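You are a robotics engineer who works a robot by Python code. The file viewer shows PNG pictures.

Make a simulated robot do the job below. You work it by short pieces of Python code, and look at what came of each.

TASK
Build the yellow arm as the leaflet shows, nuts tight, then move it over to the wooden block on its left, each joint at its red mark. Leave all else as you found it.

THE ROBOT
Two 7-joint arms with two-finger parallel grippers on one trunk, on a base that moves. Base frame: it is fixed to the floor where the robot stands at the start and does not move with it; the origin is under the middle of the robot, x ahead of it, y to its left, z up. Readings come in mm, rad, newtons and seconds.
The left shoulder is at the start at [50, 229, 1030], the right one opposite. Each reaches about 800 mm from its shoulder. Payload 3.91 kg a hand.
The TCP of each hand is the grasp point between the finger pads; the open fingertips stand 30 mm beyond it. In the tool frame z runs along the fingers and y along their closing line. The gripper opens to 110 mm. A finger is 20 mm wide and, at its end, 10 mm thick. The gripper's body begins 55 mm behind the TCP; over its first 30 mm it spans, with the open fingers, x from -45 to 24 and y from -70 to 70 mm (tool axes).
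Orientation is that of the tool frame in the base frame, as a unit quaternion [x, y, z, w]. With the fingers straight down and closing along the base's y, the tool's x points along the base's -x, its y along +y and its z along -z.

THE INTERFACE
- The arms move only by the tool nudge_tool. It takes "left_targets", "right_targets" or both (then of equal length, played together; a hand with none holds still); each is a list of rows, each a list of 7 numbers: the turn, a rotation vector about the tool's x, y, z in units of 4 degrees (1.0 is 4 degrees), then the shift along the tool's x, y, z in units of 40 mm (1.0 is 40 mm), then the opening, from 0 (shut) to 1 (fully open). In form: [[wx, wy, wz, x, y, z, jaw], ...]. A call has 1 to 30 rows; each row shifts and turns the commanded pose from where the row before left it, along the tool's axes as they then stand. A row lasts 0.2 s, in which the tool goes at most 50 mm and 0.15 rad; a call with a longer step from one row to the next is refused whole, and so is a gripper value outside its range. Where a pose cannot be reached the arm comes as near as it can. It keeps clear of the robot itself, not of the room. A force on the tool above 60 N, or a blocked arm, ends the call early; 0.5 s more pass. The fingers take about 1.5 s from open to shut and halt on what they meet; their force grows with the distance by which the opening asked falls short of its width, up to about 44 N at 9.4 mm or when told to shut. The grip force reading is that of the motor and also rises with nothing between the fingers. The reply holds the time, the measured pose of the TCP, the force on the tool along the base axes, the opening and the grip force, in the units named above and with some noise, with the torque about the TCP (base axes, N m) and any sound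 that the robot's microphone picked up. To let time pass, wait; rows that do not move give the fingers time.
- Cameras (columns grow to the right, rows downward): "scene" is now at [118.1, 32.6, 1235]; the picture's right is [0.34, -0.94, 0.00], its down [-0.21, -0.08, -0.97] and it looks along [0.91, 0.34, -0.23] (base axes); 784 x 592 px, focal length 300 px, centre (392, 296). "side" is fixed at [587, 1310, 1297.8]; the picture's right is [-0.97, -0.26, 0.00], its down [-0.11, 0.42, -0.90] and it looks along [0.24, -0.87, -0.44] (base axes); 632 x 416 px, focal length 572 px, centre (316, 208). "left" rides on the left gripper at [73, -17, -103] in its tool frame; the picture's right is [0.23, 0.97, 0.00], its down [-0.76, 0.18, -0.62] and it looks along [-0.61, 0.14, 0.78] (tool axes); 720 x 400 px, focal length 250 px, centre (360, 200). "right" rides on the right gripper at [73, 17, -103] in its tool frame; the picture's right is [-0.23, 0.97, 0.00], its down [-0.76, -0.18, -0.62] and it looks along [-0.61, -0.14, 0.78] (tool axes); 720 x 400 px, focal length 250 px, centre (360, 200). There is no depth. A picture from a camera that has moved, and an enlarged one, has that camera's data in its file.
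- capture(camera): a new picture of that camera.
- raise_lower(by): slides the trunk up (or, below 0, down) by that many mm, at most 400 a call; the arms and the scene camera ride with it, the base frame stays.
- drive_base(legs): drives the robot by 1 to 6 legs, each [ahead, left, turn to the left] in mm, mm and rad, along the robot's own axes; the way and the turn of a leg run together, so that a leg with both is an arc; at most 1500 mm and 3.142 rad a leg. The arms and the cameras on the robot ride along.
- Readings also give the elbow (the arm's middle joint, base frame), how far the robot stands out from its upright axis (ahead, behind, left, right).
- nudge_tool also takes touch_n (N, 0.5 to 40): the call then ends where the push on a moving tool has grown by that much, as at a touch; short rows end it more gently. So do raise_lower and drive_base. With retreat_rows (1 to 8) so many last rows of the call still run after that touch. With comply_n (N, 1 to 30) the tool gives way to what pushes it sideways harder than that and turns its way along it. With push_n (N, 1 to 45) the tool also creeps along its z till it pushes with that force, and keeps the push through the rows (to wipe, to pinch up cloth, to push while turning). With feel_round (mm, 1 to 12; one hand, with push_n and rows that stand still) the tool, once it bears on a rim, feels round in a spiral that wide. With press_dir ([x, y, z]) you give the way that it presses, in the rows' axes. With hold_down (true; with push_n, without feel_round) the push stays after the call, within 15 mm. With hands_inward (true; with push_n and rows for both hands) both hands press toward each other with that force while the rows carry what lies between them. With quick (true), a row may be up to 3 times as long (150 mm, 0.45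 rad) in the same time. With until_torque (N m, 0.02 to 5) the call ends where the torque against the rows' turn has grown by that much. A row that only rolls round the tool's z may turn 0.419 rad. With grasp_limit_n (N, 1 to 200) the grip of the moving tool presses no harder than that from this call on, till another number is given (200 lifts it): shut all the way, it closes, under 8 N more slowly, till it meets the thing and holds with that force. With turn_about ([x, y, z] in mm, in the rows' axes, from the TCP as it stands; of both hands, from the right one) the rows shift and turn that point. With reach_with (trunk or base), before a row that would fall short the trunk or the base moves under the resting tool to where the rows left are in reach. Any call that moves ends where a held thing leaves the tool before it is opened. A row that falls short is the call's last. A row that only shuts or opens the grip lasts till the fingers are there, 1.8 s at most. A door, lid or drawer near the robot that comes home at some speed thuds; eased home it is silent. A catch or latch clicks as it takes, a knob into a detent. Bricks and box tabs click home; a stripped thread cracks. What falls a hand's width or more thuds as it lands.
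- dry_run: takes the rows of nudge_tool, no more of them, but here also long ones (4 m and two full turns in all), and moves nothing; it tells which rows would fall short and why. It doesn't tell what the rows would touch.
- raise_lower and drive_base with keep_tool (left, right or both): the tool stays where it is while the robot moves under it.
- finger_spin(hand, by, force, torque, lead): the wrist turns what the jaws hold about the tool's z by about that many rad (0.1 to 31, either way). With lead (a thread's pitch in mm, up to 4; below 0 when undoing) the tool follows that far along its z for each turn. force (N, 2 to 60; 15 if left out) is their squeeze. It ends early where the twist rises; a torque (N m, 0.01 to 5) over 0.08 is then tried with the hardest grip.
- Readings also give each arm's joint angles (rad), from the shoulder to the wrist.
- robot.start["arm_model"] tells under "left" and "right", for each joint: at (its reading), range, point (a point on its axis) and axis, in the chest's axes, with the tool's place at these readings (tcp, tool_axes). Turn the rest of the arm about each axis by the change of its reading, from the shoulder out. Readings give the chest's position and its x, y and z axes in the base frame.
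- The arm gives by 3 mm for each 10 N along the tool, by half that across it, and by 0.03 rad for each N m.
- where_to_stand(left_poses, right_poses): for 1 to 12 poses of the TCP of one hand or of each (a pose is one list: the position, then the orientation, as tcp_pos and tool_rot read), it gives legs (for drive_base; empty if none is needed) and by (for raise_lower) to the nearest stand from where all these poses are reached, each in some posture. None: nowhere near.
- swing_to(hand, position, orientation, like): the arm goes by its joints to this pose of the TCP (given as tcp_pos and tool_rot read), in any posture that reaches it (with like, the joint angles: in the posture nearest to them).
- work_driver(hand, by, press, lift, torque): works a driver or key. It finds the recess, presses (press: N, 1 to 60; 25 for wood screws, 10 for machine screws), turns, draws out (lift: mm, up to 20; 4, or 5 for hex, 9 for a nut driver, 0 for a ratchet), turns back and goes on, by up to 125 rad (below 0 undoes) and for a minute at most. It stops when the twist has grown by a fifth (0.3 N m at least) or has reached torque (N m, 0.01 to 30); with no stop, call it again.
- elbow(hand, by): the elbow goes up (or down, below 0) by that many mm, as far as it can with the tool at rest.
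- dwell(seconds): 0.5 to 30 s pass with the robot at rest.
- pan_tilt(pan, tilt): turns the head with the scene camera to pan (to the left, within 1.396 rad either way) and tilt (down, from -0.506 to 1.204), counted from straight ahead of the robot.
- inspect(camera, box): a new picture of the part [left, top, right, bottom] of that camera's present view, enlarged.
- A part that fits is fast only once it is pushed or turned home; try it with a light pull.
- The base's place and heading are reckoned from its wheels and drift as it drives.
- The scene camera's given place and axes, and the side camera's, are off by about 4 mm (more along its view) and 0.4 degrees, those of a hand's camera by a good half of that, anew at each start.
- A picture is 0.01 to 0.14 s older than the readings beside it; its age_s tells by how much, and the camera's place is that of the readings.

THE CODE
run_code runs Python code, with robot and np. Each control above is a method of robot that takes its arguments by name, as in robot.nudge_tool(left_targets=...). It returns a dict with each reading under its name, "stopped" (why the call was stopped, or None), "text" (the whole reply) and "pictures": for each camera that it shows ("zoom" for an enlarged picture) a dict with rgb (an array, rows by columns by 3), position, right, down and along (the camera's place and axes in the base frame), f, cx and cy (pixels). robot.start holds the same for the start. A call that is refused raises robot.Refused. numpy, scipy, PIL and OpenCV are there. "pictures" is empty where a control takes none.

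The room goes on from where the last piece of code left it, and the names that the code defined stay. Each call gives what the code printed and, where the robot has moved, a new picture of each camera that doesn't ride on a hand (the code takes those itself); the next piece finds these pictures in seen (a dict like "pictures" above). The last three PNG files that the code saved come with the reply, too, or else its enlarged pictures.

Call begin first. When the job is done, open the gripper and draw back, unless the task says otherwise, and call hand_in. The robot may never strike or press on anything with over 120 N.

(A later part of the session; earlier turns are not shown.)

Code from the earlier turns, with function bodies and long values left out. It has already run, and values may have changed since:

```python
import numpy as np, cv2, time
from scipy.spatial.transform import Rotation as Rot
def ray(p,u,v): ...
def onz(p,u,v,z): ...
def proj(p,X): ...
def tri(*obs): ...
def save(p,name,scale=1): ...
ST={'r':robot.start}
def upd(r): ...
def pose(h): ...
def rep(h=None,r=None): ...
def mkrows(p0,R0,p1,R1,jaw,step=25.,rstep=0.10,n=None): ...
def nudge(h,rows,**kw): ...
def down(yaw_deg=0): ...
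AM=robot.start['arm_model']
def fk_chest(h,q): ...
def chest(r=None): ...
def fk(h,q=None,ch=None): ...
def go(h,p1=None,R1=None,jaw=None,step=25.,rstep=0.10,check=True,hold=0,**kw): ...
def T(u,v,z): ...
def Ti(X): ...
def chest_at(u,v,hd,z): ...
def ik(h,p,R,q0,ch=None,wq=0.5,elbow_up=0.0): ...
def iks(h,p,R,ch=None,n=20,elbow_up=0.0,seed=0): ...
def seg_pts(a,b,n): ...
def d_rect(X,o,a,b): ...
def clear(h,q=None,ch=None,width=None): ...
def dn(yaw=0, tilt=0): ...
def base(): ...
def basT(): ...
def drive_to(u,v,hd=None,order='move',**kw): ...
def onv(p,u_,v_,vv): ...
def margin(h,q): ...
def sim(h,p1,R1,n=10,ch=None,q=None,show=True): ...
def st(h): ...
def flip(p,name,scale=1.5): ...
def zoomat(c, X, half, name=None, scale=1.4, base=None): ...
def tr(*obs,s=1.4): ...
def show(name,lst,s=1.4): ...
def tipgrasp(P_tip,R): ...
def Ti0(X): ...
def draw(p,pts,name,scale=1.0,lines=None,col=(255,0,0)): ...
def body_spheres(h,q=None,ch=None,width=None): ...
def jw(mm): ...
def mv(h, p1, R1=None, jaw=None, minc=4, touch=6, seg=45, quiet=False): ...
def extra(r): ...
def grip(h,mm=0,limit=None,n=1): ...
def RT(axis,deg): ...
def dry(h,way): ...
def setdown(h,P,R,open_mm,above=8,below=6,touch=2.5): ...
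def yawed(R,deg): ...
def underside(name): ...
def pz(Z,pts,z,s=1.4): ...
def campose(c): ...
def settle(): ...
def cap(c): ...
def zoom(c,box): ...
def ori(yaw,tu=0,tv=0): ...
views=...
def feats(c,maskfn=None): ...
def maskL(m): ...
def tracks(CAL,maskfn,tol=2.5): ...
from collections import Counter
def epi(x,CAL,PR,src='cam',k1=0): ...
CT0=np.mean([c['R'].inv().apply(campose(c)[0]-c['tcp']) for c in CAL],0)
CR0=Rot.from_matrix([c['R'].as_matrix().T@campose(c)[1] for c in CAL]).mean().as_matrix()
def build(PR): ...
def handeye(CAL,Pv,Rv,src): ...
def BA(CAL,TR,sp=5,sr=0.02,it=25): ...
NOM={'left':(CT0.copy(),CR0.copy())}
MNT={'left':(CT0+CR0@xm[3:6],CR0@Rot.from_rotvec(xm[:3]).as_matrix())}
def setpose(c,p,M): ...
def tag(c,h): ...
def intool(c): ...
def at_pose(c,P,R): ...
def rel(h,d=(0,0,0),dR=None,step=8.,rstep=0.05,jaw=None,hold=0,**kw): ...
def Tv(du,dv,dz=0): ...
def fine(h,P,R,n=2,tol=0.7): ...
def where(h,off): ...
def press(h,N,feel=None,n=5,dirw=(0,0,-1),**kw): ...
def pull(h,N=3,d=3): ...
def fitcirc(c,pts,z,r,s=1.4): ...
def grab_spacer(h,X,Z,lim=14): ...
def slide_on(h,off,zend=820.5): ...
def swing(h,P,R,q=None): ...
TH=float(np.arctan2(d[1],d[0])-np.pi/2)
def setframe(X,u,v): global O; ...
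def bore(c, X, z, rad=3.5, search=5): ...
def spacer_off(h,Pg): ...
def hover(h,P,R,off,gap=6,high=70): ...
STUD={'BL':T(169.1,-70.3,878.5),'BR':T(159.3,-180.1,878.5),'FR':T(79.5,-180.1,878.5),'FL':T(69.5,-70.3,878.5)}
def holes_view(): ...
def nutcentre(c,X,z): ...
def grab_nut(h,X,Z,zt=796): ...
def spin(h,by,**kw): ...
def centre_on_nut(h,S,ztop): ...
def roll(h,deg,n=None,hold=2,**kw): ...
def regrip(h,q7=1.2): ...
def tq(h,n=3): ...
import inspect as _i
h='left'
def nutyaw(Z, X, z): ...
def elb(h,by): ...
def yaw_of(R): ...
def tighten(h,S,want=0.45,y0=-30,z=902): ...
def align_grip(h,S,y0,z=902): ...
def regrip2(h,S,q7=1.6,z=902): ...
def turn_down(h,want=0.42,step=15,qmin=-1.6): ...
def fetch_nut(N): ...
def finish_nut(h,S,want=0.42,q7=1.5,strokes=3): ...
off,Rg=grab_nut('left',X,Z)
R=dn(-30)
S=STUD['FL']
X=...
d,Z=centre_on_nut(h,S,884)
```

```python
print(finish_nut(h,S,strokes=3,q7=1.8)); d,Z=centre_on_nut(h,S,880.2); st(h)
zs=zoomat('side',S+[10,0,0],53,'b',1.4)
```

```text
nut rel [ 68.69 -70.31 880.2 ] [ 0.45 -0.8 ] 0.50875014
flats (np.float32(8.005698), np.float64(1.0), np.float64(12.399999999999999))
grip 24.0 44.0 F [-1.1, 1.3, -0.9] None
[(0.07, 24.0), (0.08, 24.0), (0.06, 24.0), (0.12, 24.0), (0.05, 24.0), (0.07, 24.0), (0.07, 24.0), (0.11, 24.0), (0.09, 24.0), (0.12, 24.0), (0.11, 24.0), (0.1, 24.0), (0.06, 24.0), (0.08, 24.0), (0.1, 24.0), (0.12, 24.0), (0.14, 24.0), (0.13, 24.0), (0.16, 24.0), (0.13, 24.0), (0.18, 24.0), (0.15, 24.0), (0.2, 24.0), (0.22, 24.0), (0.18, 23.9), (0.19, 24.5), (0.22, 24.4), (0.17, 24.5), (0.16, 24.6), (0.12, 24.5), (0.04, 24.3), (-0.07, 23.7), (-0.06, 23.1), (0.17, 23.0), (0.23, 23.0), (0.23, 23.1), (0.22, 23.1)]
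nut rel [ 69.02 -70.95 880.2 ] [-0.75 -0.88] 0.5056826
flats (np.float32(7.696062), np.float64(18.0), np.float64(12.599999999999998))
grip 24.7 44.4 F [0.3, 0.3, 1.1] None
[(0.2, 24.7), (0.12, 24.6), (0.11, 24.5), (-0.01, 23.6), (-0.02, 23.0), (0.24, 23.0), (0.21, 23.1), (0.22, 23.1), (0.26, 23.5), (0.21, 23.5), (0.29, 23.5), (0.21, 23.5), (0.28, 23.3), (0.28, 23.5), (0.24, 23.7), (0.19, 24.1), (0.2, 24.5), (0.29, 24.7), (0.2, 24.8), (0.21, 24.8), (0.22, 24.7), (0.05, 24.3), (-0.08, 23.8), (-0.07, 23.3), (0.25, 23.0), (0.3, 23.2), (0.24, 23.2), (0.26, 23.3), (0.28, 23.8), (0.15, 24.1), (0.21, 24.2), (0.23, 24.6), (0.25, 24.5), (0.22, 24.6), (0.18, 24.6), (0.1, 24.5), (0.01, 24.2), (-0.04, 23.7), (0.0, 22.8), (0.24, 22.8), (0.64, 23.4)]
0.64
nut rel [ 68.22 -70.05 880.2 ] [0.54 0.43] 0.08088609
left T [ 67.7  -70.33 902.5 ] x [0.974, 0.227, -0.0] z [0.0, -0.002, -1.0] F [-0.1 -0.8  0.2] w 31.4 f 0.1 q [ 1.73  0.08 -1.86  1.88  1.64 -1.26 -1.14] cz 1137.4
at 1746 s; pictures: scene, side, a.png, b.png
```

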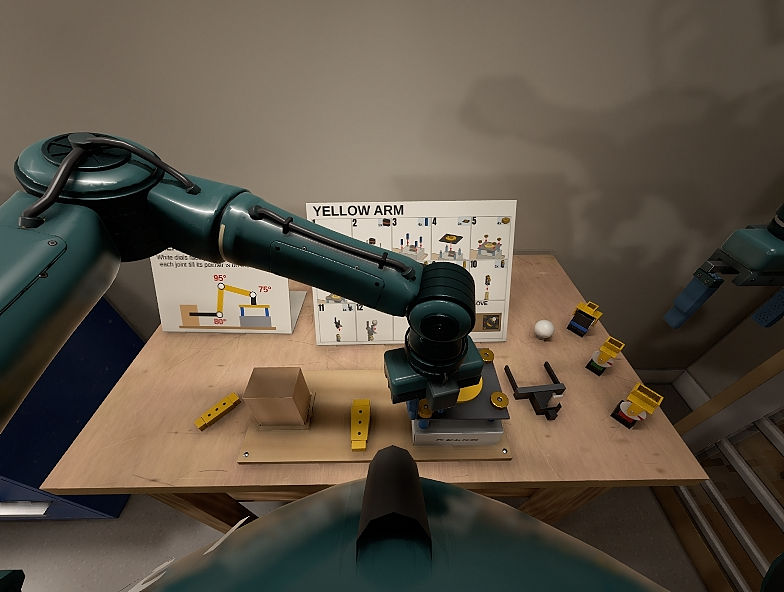

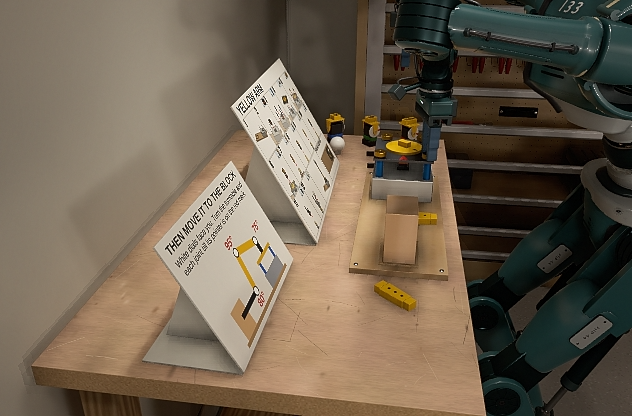

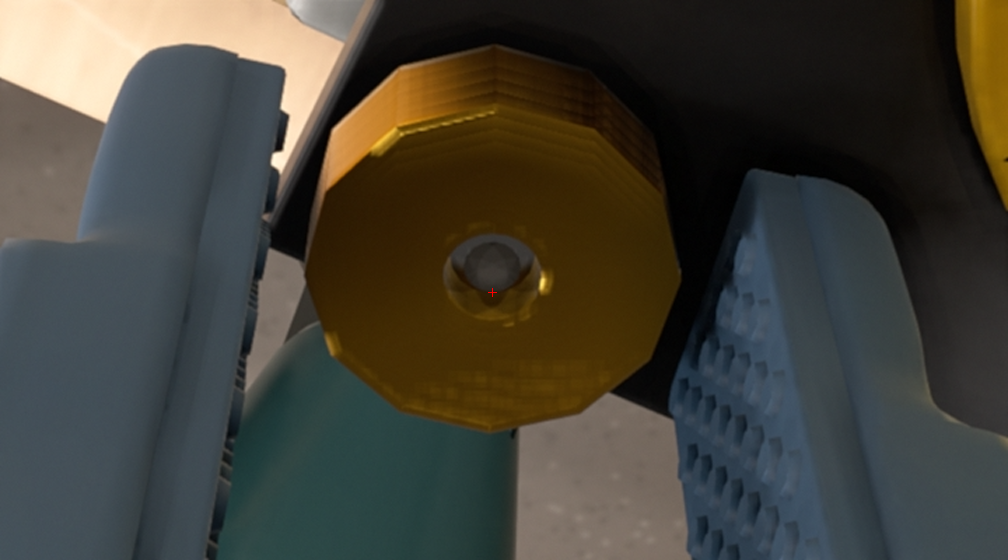

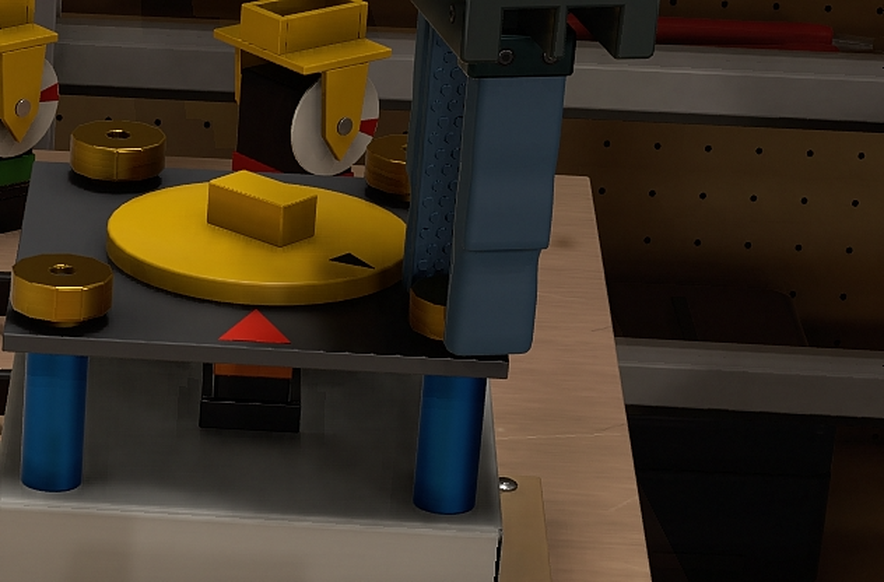

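```python
rel(h,[0,0,30],step=6,touch_n=4); 
go(h,T(90,-40,990),dn(-110)); go(h,T(110,60,1000),dn(-20),jaw=jw(60)); st(h)
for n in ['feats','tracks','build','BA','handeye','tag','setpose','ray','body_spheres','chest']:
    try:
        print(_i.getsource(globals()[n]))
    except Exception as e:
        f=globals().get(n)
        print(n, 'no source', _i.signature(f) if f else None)
print(CT0,CR0,NOM,MNT); print(AM['right']['range'], AM['left']['range'])
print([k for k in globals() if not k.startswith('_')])
```

```text
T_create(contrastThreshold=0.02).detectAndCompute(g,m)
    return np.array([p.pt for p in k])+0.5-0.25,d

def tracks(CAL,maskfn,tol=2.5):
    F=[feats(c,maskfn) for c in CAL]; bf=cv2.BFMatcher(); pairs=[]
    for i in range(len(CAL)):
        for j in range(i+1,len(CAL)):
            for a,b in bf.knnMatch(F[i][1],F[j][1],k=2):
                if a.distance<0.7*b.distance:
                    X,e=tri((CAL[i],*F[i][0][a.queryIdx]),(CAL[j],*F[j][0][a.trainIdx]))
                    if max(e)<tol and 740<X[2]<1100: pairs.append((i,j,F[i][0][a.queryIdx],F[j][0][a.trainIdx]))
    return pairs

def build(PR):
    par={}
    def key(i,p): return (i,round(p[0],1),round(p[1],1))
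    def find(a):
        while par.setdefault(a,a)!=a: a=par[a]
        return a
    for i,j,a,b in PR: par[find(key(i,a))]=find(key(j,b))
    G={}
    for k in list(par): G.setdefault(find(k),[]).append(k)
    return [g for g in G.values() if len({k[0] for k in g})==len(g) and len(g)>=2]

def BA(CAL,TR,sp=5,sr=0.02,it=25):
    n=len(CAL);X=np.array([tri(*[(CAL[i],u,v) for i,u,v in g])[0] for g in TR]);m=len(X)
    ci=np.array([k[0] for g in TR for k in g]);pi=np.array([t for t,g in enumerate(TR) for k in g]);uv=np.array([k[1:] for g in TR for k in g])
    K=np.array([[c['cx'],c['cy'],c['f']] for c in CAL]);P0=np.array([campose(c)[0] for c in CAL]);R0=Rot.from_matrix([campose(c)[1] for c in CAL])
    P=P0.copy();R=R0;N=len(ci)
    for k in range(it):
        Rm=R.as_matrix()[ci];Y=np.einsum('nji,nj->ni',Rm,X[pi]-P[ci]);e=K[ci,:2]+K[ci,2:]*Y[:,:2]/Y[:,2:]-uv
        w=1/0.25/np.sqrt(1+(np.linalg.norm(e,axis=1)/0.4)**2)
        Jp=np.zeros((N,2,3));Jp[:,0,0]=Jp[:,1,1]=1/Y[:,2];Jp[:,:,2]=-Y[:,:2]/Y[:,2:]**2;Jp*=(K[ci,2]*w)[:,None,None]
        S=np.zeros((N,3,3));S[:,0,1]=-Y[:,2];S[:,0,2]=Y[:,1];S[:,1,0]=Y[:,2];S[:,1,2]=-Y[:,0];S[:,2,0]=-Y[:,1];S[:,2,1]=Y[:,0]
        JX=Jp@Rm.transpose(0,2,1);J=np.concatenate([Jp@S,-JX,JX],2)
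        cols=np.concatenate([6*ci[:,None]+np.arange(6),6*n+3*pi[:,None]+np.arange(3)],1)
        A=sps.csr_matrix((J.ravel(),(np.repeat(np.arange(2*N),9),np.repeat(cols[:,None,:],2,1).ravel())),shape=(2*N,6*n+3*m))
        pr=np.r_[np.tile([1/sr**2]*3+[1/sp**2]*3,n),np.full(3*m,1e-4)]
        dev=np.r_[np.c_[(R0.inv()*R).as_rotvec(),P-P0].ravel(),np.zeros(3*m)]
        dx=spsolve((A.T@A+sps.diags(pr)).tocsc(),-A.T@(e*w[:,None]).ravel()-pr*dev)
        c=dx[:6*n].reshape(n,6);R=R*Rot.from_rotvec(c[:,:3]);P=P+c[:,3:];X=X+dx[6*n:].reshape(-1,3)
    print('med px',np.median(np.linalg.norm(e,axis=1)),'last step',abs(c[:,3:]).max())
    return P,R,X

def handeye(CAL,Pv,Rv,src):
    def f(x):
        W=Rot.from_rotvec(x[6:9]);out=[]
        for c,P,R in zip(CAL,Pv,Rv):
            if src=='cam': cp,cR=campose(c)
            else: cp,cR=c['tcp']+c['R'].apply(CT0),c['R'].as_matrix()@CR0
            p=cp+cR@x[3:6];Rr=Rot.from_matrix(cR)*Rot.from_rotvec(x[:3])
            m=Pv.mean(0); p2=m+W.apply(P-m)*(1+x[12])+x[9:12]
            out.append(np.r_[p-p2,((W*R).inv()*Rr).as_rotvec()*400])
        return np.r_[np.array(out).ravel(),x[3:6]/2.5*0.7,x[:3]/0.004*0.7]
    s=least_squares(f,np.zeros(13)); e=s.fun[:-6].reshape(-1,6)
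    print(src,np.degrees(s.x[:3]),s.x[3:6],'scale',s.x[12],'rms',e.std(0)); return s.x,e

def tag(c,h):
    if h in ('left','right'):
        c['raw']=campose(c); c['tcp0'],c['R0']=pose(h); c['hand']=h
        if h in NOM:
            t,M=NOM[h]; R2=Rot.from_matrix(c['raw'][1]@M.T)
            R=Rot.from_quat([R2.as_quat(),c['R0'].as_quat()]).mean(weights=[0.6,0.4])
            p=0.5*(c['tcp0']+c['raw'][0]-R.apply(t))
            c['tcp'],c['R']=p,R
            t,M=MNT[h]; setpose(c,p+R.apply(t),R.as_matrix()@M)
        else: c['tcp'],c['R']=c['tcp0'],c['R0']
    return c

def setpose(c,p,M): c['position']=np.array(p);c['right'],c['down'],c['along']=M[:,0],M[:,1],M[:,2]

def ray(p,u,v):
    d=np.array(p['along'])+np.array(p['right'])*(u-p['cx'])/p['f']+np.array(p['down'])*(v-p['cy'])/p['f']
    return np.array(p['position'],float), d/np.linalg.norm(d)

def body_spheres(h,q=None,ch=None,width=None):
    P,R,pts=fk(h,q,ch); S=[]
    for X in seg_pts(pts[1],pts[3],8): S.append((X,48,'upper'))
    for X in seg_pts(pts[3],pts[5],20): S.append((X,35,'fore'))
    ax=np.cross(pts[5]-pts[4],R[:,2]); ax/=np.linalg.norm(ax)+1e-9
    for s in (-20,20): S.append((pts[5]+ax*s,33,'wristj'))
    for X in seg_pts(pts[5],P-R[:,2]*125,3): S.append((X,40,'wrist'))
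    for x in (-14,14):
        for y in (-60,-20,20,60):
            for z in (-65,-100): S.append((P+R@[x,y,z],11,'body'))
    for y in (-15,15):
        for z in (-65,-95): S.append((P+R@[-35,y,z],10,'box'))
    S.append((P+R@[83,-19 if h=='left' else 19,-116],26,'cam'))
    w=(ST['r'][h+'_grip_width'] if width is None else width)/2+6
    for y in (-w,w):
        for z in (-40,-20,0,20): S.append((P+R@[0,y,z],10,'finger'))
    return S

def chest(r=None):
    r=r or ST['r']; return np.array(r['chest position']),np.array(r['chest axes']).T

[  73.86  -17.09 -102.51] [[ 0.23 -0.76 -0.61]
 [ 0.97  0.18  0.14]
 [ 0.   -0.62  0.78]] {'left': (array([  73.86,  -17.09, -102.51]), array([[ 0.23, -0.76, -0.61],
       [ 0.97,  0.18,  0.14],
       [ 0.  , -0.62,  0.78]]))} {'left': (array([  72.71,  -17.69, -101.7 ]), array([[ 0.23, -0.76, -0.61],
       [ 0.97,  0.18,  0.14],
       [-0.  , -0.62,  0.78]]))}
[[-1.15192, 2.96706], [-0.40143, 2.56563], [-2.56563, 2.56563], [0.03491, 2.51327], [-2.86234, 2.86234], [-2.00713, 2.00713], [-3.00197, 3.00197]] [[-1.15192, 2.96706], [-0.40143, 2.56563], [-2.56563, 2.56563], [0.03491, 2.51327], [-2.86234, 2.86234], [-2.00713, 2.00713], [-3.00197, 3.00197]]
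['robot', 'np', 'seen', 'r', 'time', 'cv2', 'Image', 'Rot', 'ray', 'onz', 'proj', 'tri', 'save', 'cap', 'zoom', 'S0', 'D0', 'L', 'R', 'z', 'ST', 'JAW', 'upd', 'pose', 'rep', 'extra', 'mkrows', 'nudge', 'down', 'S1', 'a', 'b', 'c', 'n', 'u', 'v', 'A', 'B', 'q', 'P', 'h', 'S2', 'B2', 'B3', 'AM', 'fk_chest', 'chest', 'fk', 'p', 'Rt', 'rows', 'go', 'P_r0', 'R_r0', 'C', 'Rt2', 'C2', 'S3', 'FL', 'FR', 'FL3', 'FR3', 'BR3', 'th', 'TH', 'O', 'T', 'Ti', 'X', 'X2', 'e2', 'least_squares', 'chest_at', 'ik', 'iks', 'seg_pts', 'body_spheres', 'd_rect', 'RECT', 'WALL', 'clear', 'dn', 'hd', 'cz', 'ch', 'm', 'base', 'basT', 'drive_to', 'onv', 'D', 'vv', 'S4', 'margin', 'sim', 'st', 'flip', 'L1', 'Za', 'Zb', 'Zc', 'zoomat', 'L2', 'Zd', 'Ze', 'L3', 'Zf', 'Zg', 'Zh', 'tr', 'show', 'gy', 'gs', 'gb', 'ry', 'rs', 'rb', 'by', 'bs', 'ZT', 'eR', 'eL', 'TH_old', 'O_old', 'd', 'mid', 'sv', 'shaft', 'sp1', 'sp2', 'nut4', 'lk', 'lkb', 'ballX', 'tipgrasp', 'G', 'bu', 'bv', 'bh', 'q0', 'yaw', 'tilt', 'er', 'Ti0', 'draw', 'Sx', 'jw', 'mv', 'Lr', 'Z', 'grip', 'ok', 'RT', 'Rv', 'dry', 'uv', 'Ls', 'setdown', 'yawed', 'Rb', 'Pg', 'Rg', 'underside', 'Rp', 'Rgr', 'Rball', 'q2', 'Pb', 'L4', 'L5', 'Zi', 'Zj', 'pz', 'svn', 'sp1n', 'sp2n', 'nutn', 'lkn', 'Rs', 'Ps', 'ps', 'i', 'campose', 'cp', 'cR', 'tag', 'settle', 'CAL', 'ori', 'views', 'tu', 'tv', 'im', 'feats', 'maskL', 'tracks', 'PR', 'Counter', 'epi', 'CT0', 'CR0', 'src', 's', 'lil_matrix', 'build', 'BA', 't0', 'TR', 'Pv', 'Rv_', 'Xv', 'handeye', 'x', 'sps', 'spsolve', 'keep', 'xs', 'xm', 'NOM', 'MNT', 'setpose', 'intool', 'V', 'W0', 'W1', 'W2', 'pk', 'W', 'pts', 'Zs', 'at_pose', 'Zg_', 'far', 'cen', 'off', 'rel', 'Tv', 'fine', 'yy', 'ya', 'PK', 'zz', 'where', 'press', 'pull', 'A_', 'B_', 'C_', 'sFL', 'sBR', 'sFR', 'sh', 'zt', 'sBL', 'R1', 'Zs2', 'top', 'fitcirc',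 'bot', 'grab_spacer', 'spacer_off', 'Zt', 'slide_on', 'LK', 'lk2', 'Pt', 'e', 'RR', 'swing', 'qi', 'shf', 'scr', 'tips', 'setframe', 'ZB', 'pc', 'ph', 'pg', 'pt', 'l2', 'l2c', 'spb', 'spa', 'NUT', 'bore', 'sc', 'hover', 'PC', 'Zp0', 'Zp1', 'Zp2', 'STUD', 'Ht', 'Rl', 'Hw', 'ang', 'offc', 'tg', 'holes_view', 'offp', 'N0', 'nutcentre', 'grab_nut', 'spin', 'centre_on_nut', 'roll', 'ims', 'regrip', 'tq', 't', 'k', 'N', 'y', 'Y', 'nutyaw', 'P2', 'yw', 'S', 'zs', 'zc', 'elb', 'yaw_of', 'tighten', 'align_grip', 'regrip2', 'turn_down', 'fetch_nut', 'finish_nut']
at 1753 s; pictures: scene, side
```

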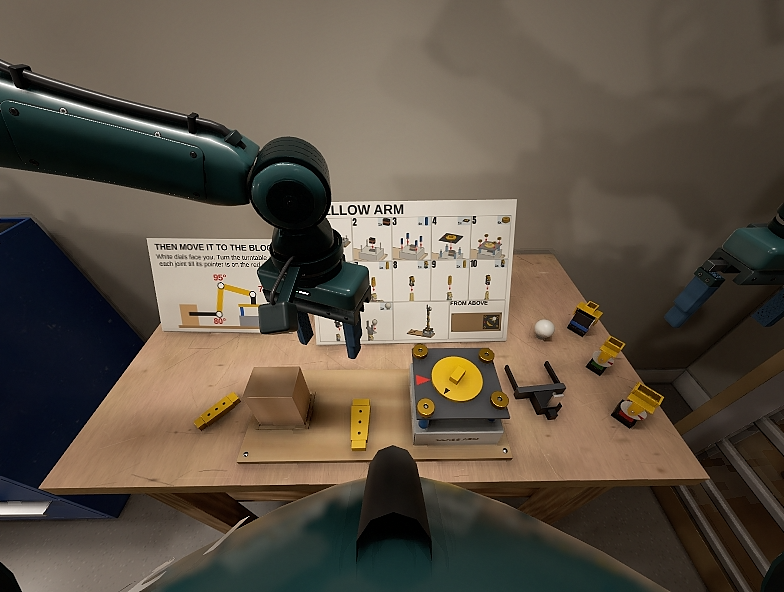

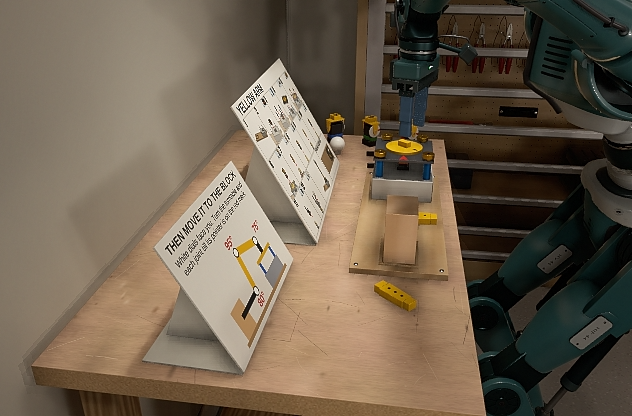

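```python
print(views)
c=cap('right'); save(c,'a',1.4)
print(ST['r']['chest position'], ST['r']['trunk travel'] if 'trunk travel' in ST['r'] else '', Ti(fk('right')[2][1]), Ti(fk('left')[2][1]))
for y in (40,220):
    print(y,dry('right',[(T(110,-440,1000),dn(y/2)),(T(110,-440,980),dn(y)),(T(110,-440,838),dn(y)),(T(110,-440,990),dn(y)),(T(119,-125,990),dn(y+100)),(T(119,-125,952),dn(y+100))]))
```

```text
[(200, -110, 1000, -30, 10, 0), (220, -60, 960, 0, 5, 0), (210, -170, 970, 35, 10, 0), (230, -20, 1000, -60, 10, -10), (170, -120, 940, -10, 20, 0), (200, -200, 1040, 10, 10, 15), (110, -110, 940, 0, 0, 0), (120, -130, 940, -90, 0, 0), (130, -100, 940, -45, 0, -10), (130, -130, 930, 40, 0, 0), (180, -100, 1000, -130, -10, 0), (140, -150, 960, -150, 0, 0)]
[322.8, 175.6, 1136.7]  [-203.81 -250.45 1136.68] [-203.36  207.53 1136.72]
40 right hand would fall short: row 3, 4, 5, 6, 7, 8, 9, 10, 11, 12, 13, 14, 15, 16, 17 (row 3: joint 7 at its end (1 is at the shoulder); short by 11.0 mm and 0.192 rad; another posture of the arm reaches the last pose; with reach_with the robot looks for a place from which the rows are in reach)
220 right hand would fall short: row 2, 3, 4, 5, 6, 7, 8, 9, 10, 11, 12 (row 2: joint 7 at its end (1 is at the shoulder); short by 5.0 mm and 0.279 rad; another posture of the arm reaches the last pose; with reach_with the robot looks for a place from which the rows are in reach)
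at 1753 s; pictures: scene, side, a.png
```

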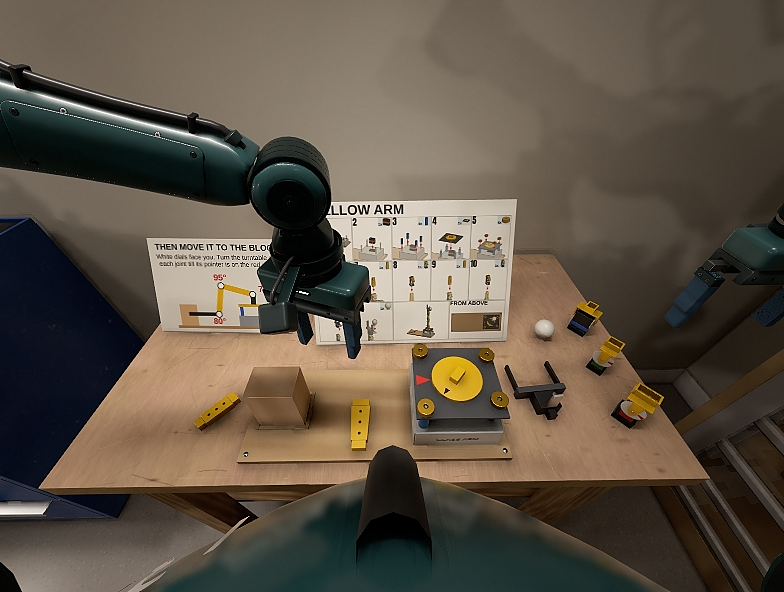

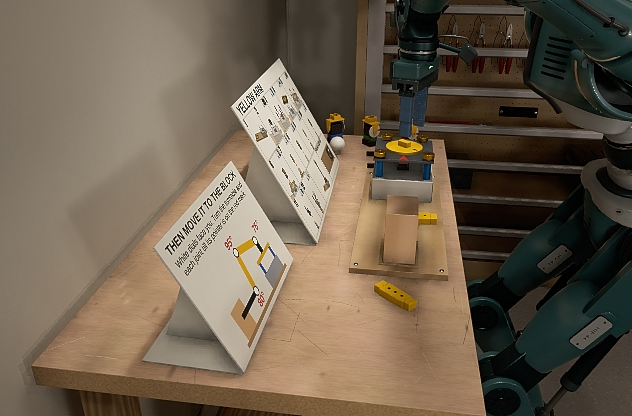

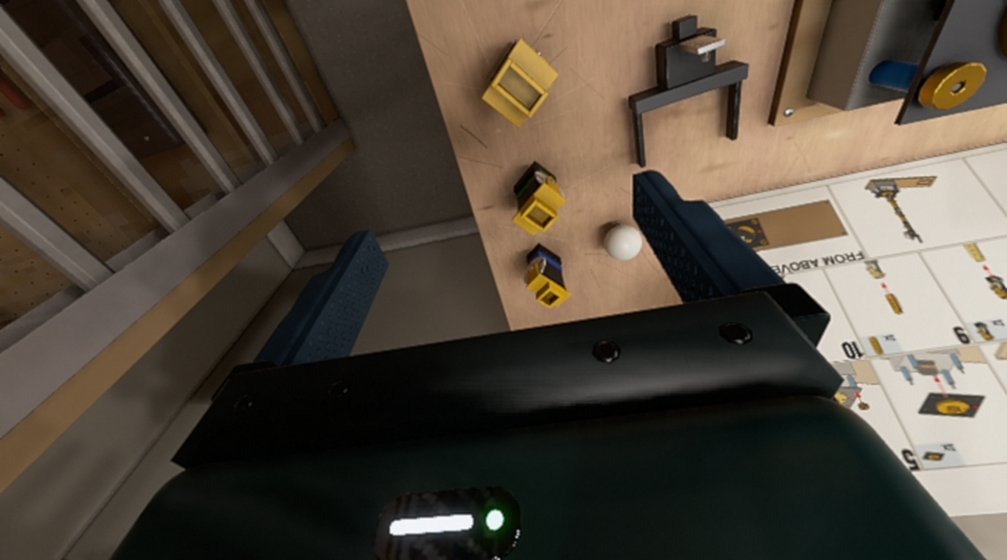

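```python
go('left',T(110,330,1000),dn(0))
viewsR=[(170,-250,1020,-10,10,0),(200,-110,1010,-30,10,0),(220,-60,980,0,5,0),(210,-170,980,25,10,0),(230,-20,1010,-60,10,-10),(170,-120,960,-10,20,0),(200,-200,1040,10,10,15),(110,-110,950,0,0,0),(120,-130,950,-90,0,0),(130,-100,950,-45,0,10),(180,-100,1010,-130,-10,0),(140,-150,970,-170,0,0)]
q=np.array(ST['r']['right_joint angles']); 
for u,v,z,y,tu,tv in viewsR:
    q=sim('right',T(u,v,z),ori(y,tu,tv),n=4,q=q,show=False); print(q,clear('right',q))
print(dry('right',[(T(u,v,z),ori(y,tu,tv)) for u,v,z,y,tu,tv in viewsR[:6]]))
```

```text
[ 2.2   0.94 -2.08  2.06 -1.4   1.33 -1.93] {'sign1': (188, 'finger'), 'sign2': (449, 'finger'), 'wall': (405, 'box')}
[ 2.09  0.47 -2.    1.84 -1.33  1.24 -1.36] {'sign1': (142, 'finger'), 'sign2': (312, 'finger'), 'wall': (366, 'finger')}
[ 1.95  0.3  -1.95  1.61 -1.3   1.28 -1.92] {'sign1': (134, 'finger'), 'sign2': (262, 'finger'), 'wall': (351, 'box')}
[ 2.01  0.65 -2.01  1.89 -1.45  1.24 -2.41] {'sign1': (122, 'finger'), 'sign2': (371, 'finger'), 'wall': (361, 'finger')}
[ 2.04  0.06 -2.    1.45 -1.26  1.39 -0.83] {'sign1': (96, 'finger'), 'sign2': (233, 'finger'), 'wall': (314, 'finger')}
[ 2.1   0.5  -2.13  2.11 -1.68  1.08 -1.37] {'sign1': (157, 'finger'), 'sign2': (323, 'finger'), 'wall': (413, 'finger')}
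[ 2.12  0.89 -1.98  1.93 -1.23  1.18 -2.4 ] {'sign1': (163, 'finger'), 'sign2': (410, 'finger'), 'wall': (374, 'box')}
[ 2.05  0.49 -2.08  2.08 -1.31  1.15 -1.72] {'sign1': (216, 'finger'), 'sign2': (354, 'finger'), 'wall': (447, 'wristj')}
[ 2.19  0.46 -2.26  2.07 -1.2   1.02 -0.26] {'sign1': (154, 'finger'), 'sign2': (368, 'cam'), 'wall': (419, 'finger')}
[ 2.06  0.54 -2.12  2.04 -1.25  0.98 -1.06] {'sign1': (165, 'finger'), 'sign2': (324, 'finger'), 'wall': (417, 'body')}
[ 2.21  0.29 -2.25  1.63 -0.77  1.26  0.06] {'sign1': (145, 'finger'), 'sign2': (314, 'cam'), 'wall': (317, 'cam')}
[ 2.44  0.31 -2.54  2.02 -0.86  0.83  0.82] {'sign1': (179, 'cam'), 'sign2': (380, 'finger'), 'wall': (359, 'cam')}
every row is in reach
at 1756 s; pictures: scene, side
```

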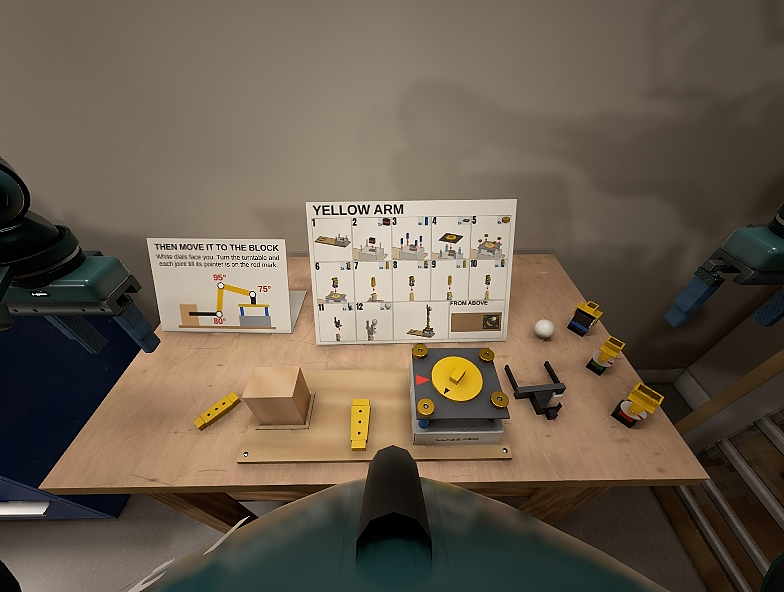

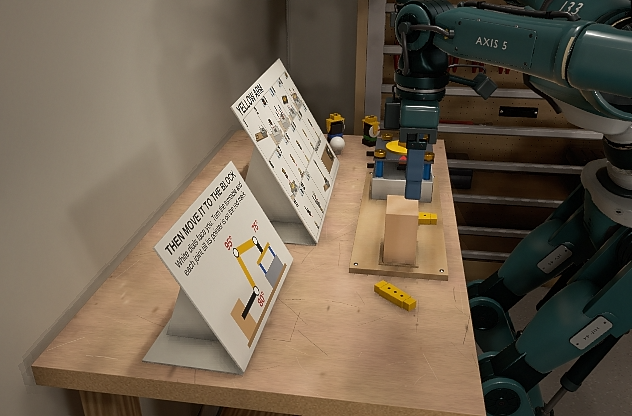

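```python
CALR=[]
for i,(u,v,z,y,tu,tv) in enumerate(viewsR):
    r=go('right',T(u,v,z),ori(y,tu,tv),jaw=0.0,hold=2)
    assert not r['stopped']
    settle(); CALR.append(cap('right'))
st('right')
save(np.vstack([np.hstack([CALR[i]['rgb'] for i in (1,2)]),np.hstack([CALR[i]['rgb'] for i in (7,11)])]),'a')
```

```text
right T [ 141.41 -149.8   969.  ] x [0.986, 0.169, 0.006] z [0.006, 0.0, -1.0] F [-0.4  0.2 -0.3] w 0.1 f 31.3 q [ 2.2   0.54 -2.23  2.02 -1.18  1.1   1.03] cz 1135.7
at 1791 s; pictures: scene, side, a.png
```

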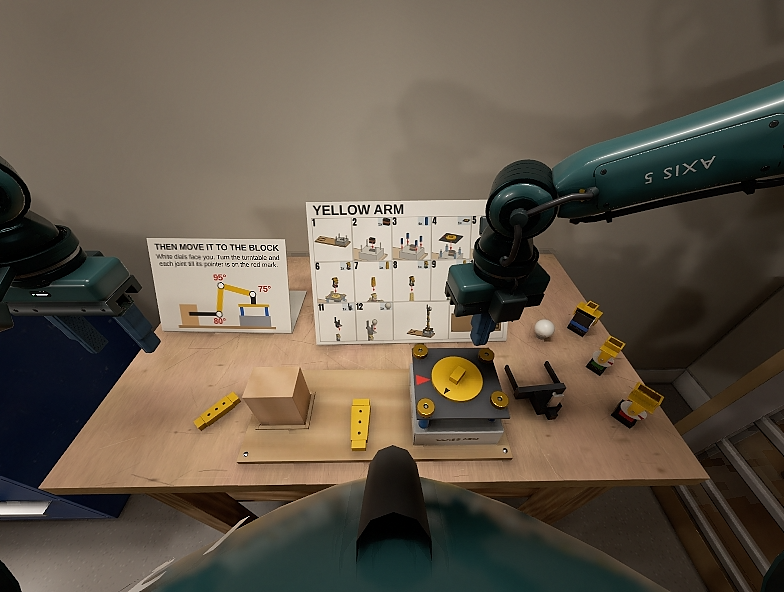

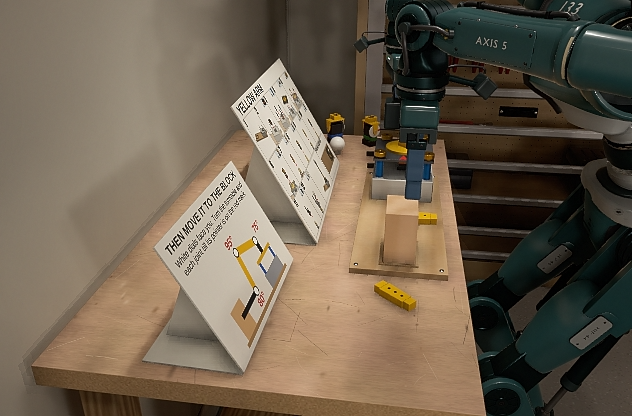

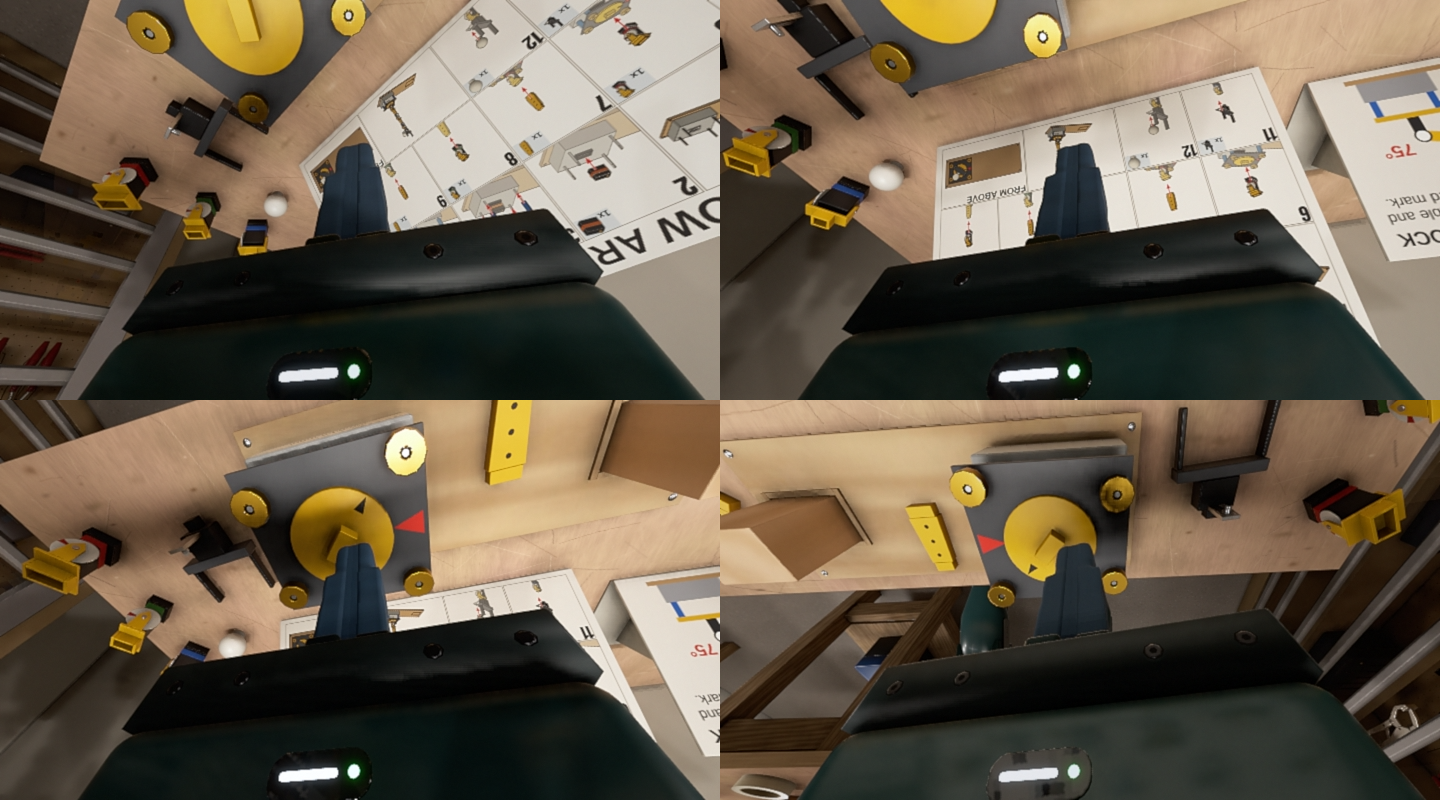

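```python
def maskR(m):
    cv2.fillPoly(m,[np.array([[70,400],[115,325],[160,258],[300,230],[330,135],[380,135],[398,220],[555,200],[612,270],[715,400]])],0); return m
ts=np.array([c['R0'].inv().apply(c['raw'][0]-c['tcp0']) for c in CALR]); Ms=Rot.from_matrix([c['R0'].as_matrix().T@c['raw'][1] for c in CALR])
CT0L,CR0L=CT0,CR0
CT0,CR0=ts.mean(0),Ms.mean().as_matrix(); print(CT0,ts.std(0),np.round(CR0,4))
PRr=tracks(CALR,maskR,tol=3.5); TRr=build(PRr); print(len(PRr),len(TRr),Counter(k[0] for g in TRr for k in g))
Pv,Rv_,Xv=BA(CALR,TRr)
cnt=Counter(k[0] for g in TRr for k in g); keep=[i for i in range(len(CALR)) if cnt[i]>=12]; print(keep)
xs=[handeye([CALR[i] for i in keep],Pv[keep],Rv_[keep],s)[0] for s in ('cam','tcp')]
```

```text
[  73.2    17.27 -102.76] [0.86 0.57 0.8 ] [[-0.23 -0.76 -0.61]
 [ 0.97 -0.18 -0.14]
 [ 0.   -0.62  0.78]]
2603 823 Counter({1: 340, 0: 320, 5: 252, 6: 252, 2: 252, 3: 243, 4: 206, 9: 138, 7: 110, 8: 65, 10: 41, 11: 21})
med px 0.13832674008189746 last step 0.005874339270008055
[0, 1, 2, 3, 4, 5, 6, 7, 8, 9, 10, 11]
cam [-0.09  0.13 -0.26] [ 1.35  0.43 -0.09] scale -0.0021280615332868636 rms [0.36 0.65 0.7  0.5  0.6  0.41]
tcp [-0.08  0.05 -0.21] [1.35 0.29 0.77] scale -0.005360264285539978 rms [0.42 0.29 0.42 0.75 0.94 0.71]
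at 1791 s; pictures: none, as the robot has not moved
```

```python
xm=np.mean(xs,0)
NOM['right']=(CT0.copy(),CR0.copy()); MNT['right']=(CT0+CR0@xm[3:6],CR0@Rot.from_rotvec(xm[:3]).as_matrix()); print(MNT['right'][0])
h='right'
go(h,T(119,-125,960),dn(-140),jaw=jw(72),hold=2)
c=cap(h)
for k,S in STUD.items():
    uv=proj(c,np.r_[S[:2],880.2]); print(k,uv)
Z=zoomat(h,T(119,-125,880),130,base=c); draw(Z,[np.r_[S[:2],880.2] for S in STUD.values()]+[T(119.3,-125.2,885)],'a',1.4); Zp_a=Z
go(h,T(112,-300,990),dn(-140)); go(h,T(110,-440,900),dn(-140),hold=2)
Z=zoomat(h,T(110,-440,835),100,'b'); Zr_a=Z; st(h)
```

```text
[  72.41   18.47 -102.72]
BL [315.23   7.66]
BR [451.02 110.85]
FR [392.37 188.84]
FL [269.74 146.25]
right T [ 111.27 -438.16  902.1 ] x [0.765, 0.644, 0.002] z [-0.001, 0.004, -1.0] F [-0.8 -0.2 -0.5] w 72.2 f 0.1 q [ 2.02  1.49 -2.18  1.97 -1.6   1.41 -0.22] cz 1132.3
at 1797 s; pictures: scene, side, a.png, b.png
```

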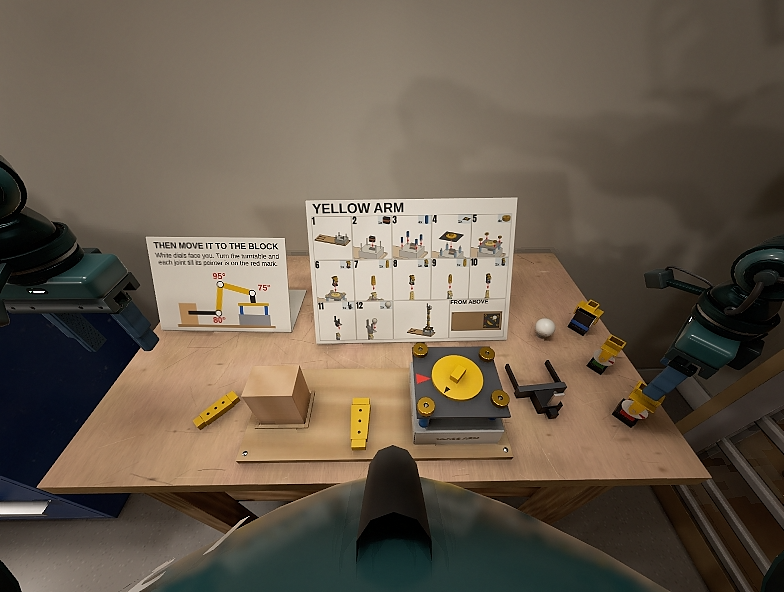

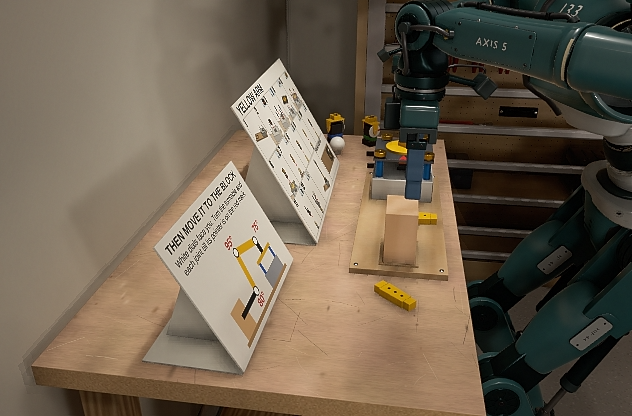

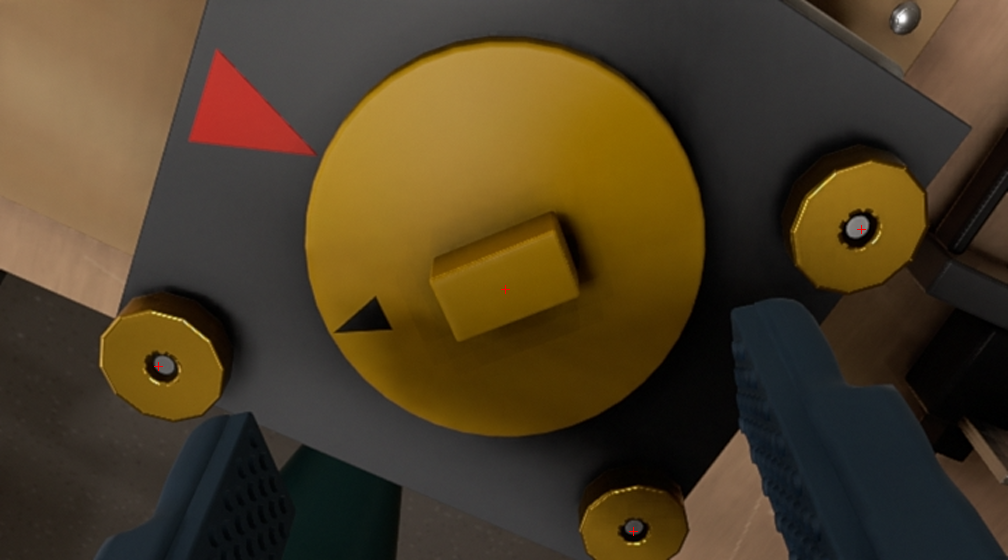

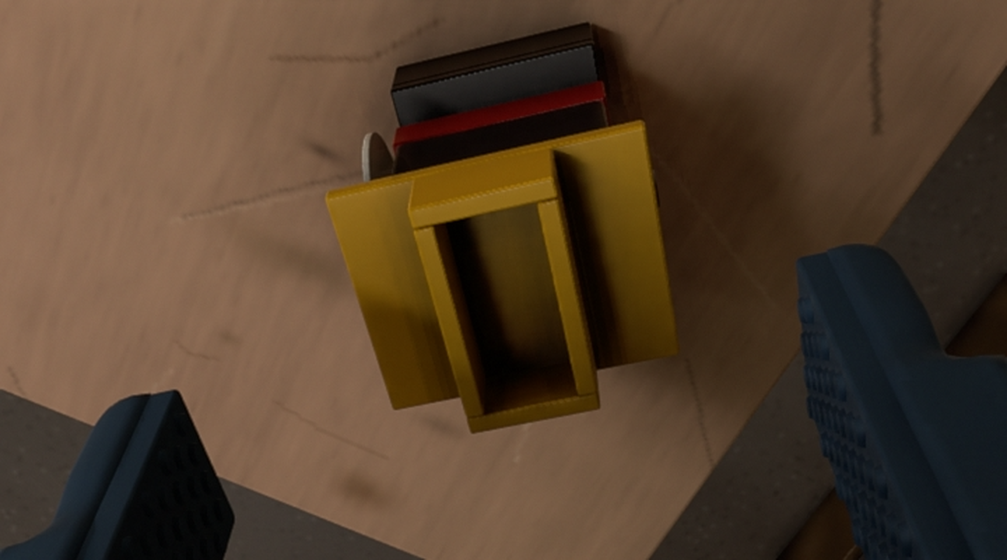

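```python
def rect(Z,pts,z,s=1.4,name=''):
    P=pz(Z,pts,z,s); d=np.roll(P,-1,0)-P; L=np.linalg.norm(d,axis=1); a=np.degrees(np.arctan2(d[:,1],d[:,0])-TH)
    am=np.degrees(np.angle((L*np.exp(4j*np.radians(a))).sum()))/4
    print(name,'centre',Ti(P.mean(0)),'len',L,'ang',a,'mean',round(am%90,2)); return P.mean(0),am%90
pc,pa=rect(Zp_a,[(431,281),(555,229),(579,295),(458,342)],885,name='peg')
rc,ra=rect(Zr_a,[(411,217),(556,182),(599,409),(472,433)],840,name='sock')
rect(Zr_a,[(433,227),(538,203),(577,394),(484,414)],840,name='sock in')
rc2,ra2=rect(Zr_a,[(327,198),(644,126),(678,355),(395,409)],827,name='yoke')
```

```text
peg centre [ 119.61 -125.14  885.  ] len [25.27 13.57 25.45 13.33] ang [ -39.29 -130.68  140.16   48.54] mean 49.91
sock centre [ 107.4  -442.26  840.  ] len [20.08 35.14 19.59 34.63] ang [ -49.03 -140.96  129.51   39.85] mean 39.74
sock in centre [ 107.65 -441.87  840.  ] len [14.62 29.65 14.29 29.81] ang [ -49.63 -140.77  131.01   39.86] mean 39.92
yoke centre [ 107.27 -442.2   827.  ] len [46.29 36.14 46.04 35.67] ang [ -50.05 -140.55  129.36   39.84] mean 39.65
at 1797 s; pictures: none, as the robot has not moved
```

```python
def grab_joint(h,C,yaw,zt=839,limit=25,lift=165):
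    go(h,np.r_[C[:2],885],dn(yaw),hold=1); fine(h,np.r_[C[:2],880],dn(yaw))
    c=cap(h); r=rel(h,[0,0,zt-c['tcp'][2]],step=8,touch_n=4)
    if r['stopped']: raise RuntimeError('touch')
    grip(h,0,limit); c=cap(h); Pg=c['tcp']; print('grasp at',Ti(Pg))
    rel(h,[0,0,20],step=6); rel(h,[0,0,lift-20],step=25); st(h)
    return Pg
Pg=grab_joint(h,rc,ra-180)
Zh=intool(zoom(h,[290,80,430,158])); save(Zh,'a',1.4)
Zh2=intool(zoom(h,[260,60,460,171])); save(Zh2,'b',1.4)
```

```text
grip 46.4 25.6 F [0.3, 0.5, -0.1] None
grasp at [ 107.03 -443.52  840.07]
right T [ 106.98 -442.89 1004.3 ] x [0.771, 0.637, -0.003] z [-0.004, 0.001, -1.0] F [0.1 0.1 0.1] w 46.4 f 25.7 q [ 2.09  1.5  -1.91  1.97 -1.47  1.73 -0.22] cz 1132.4
at 1805 s; pictures: scene, side, a.png, b.png
```

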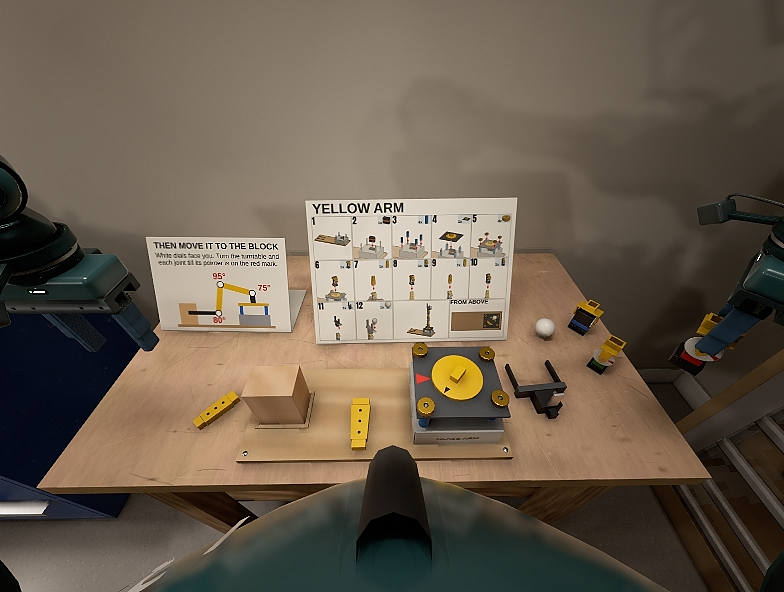

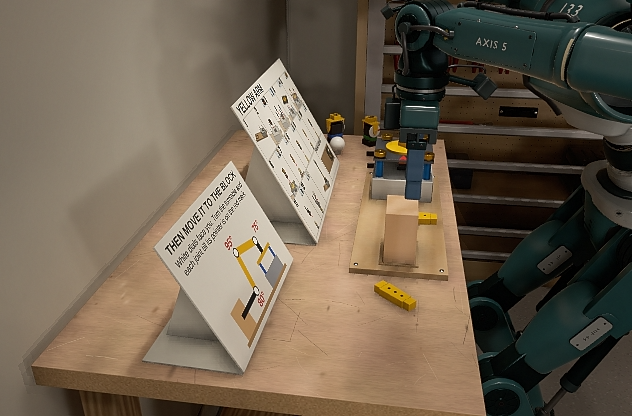

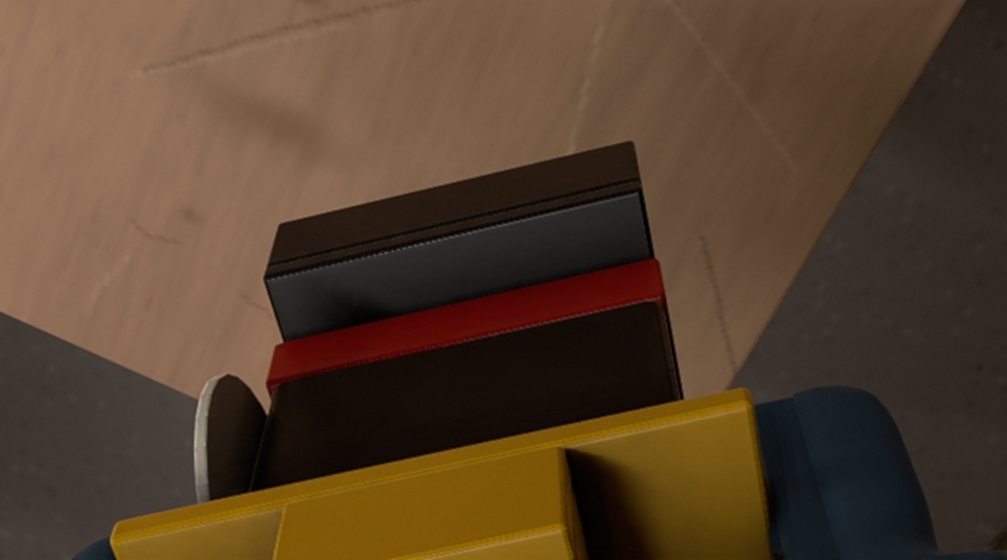

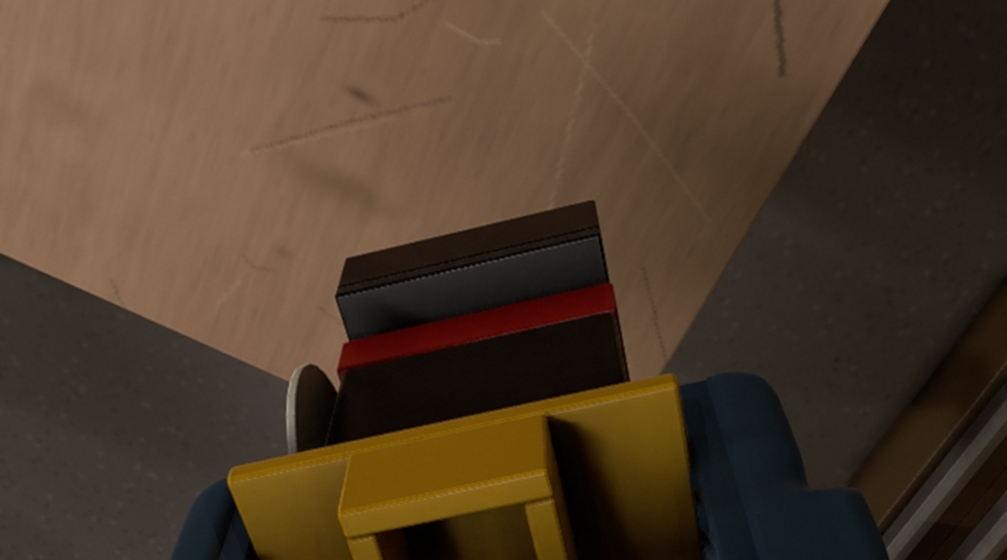

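```python
print(pz(Zh,[(280,223),(634,142)],80)); print(pz(Zh2,[(339,513),(546,468)],0.0)); print(pz(Zh2,[(228,473),(678,383)],13.0))
print(pz(Zr_a,[(397,68),(590,22)],760)-rc, Ti(pz(Zr_a,[(397,68),(590,22)],760)))
Rg=dn(ra-180); print(Rg.inv().apply(pz(Zr_a,[(397,68),(590,22)],760)-rc))
```

```text
[[ 16.11 -18.06  80.  ]
 [ 15.97  18.4   80.  ]]
[[18.25 -9.84  0.  ]
 [18.54  9.87  0.  ]]
[[ 18.39 -23.11  13.  ]
 [ 17.9   23.21  13.  ]]
[[ -2.3   24.23 -80.  ]
 [ 24.3   -0.95 -80.  ]] [[ 107.96 -417.93  760.  ]
 [ 131.42 -446.05  760.  ]]
[[ 15.98 -18.36  80.  ]
 [ 16.05  18.27  80.  ]]
at 1805 s; pictures: none, as the robot has not moved
```

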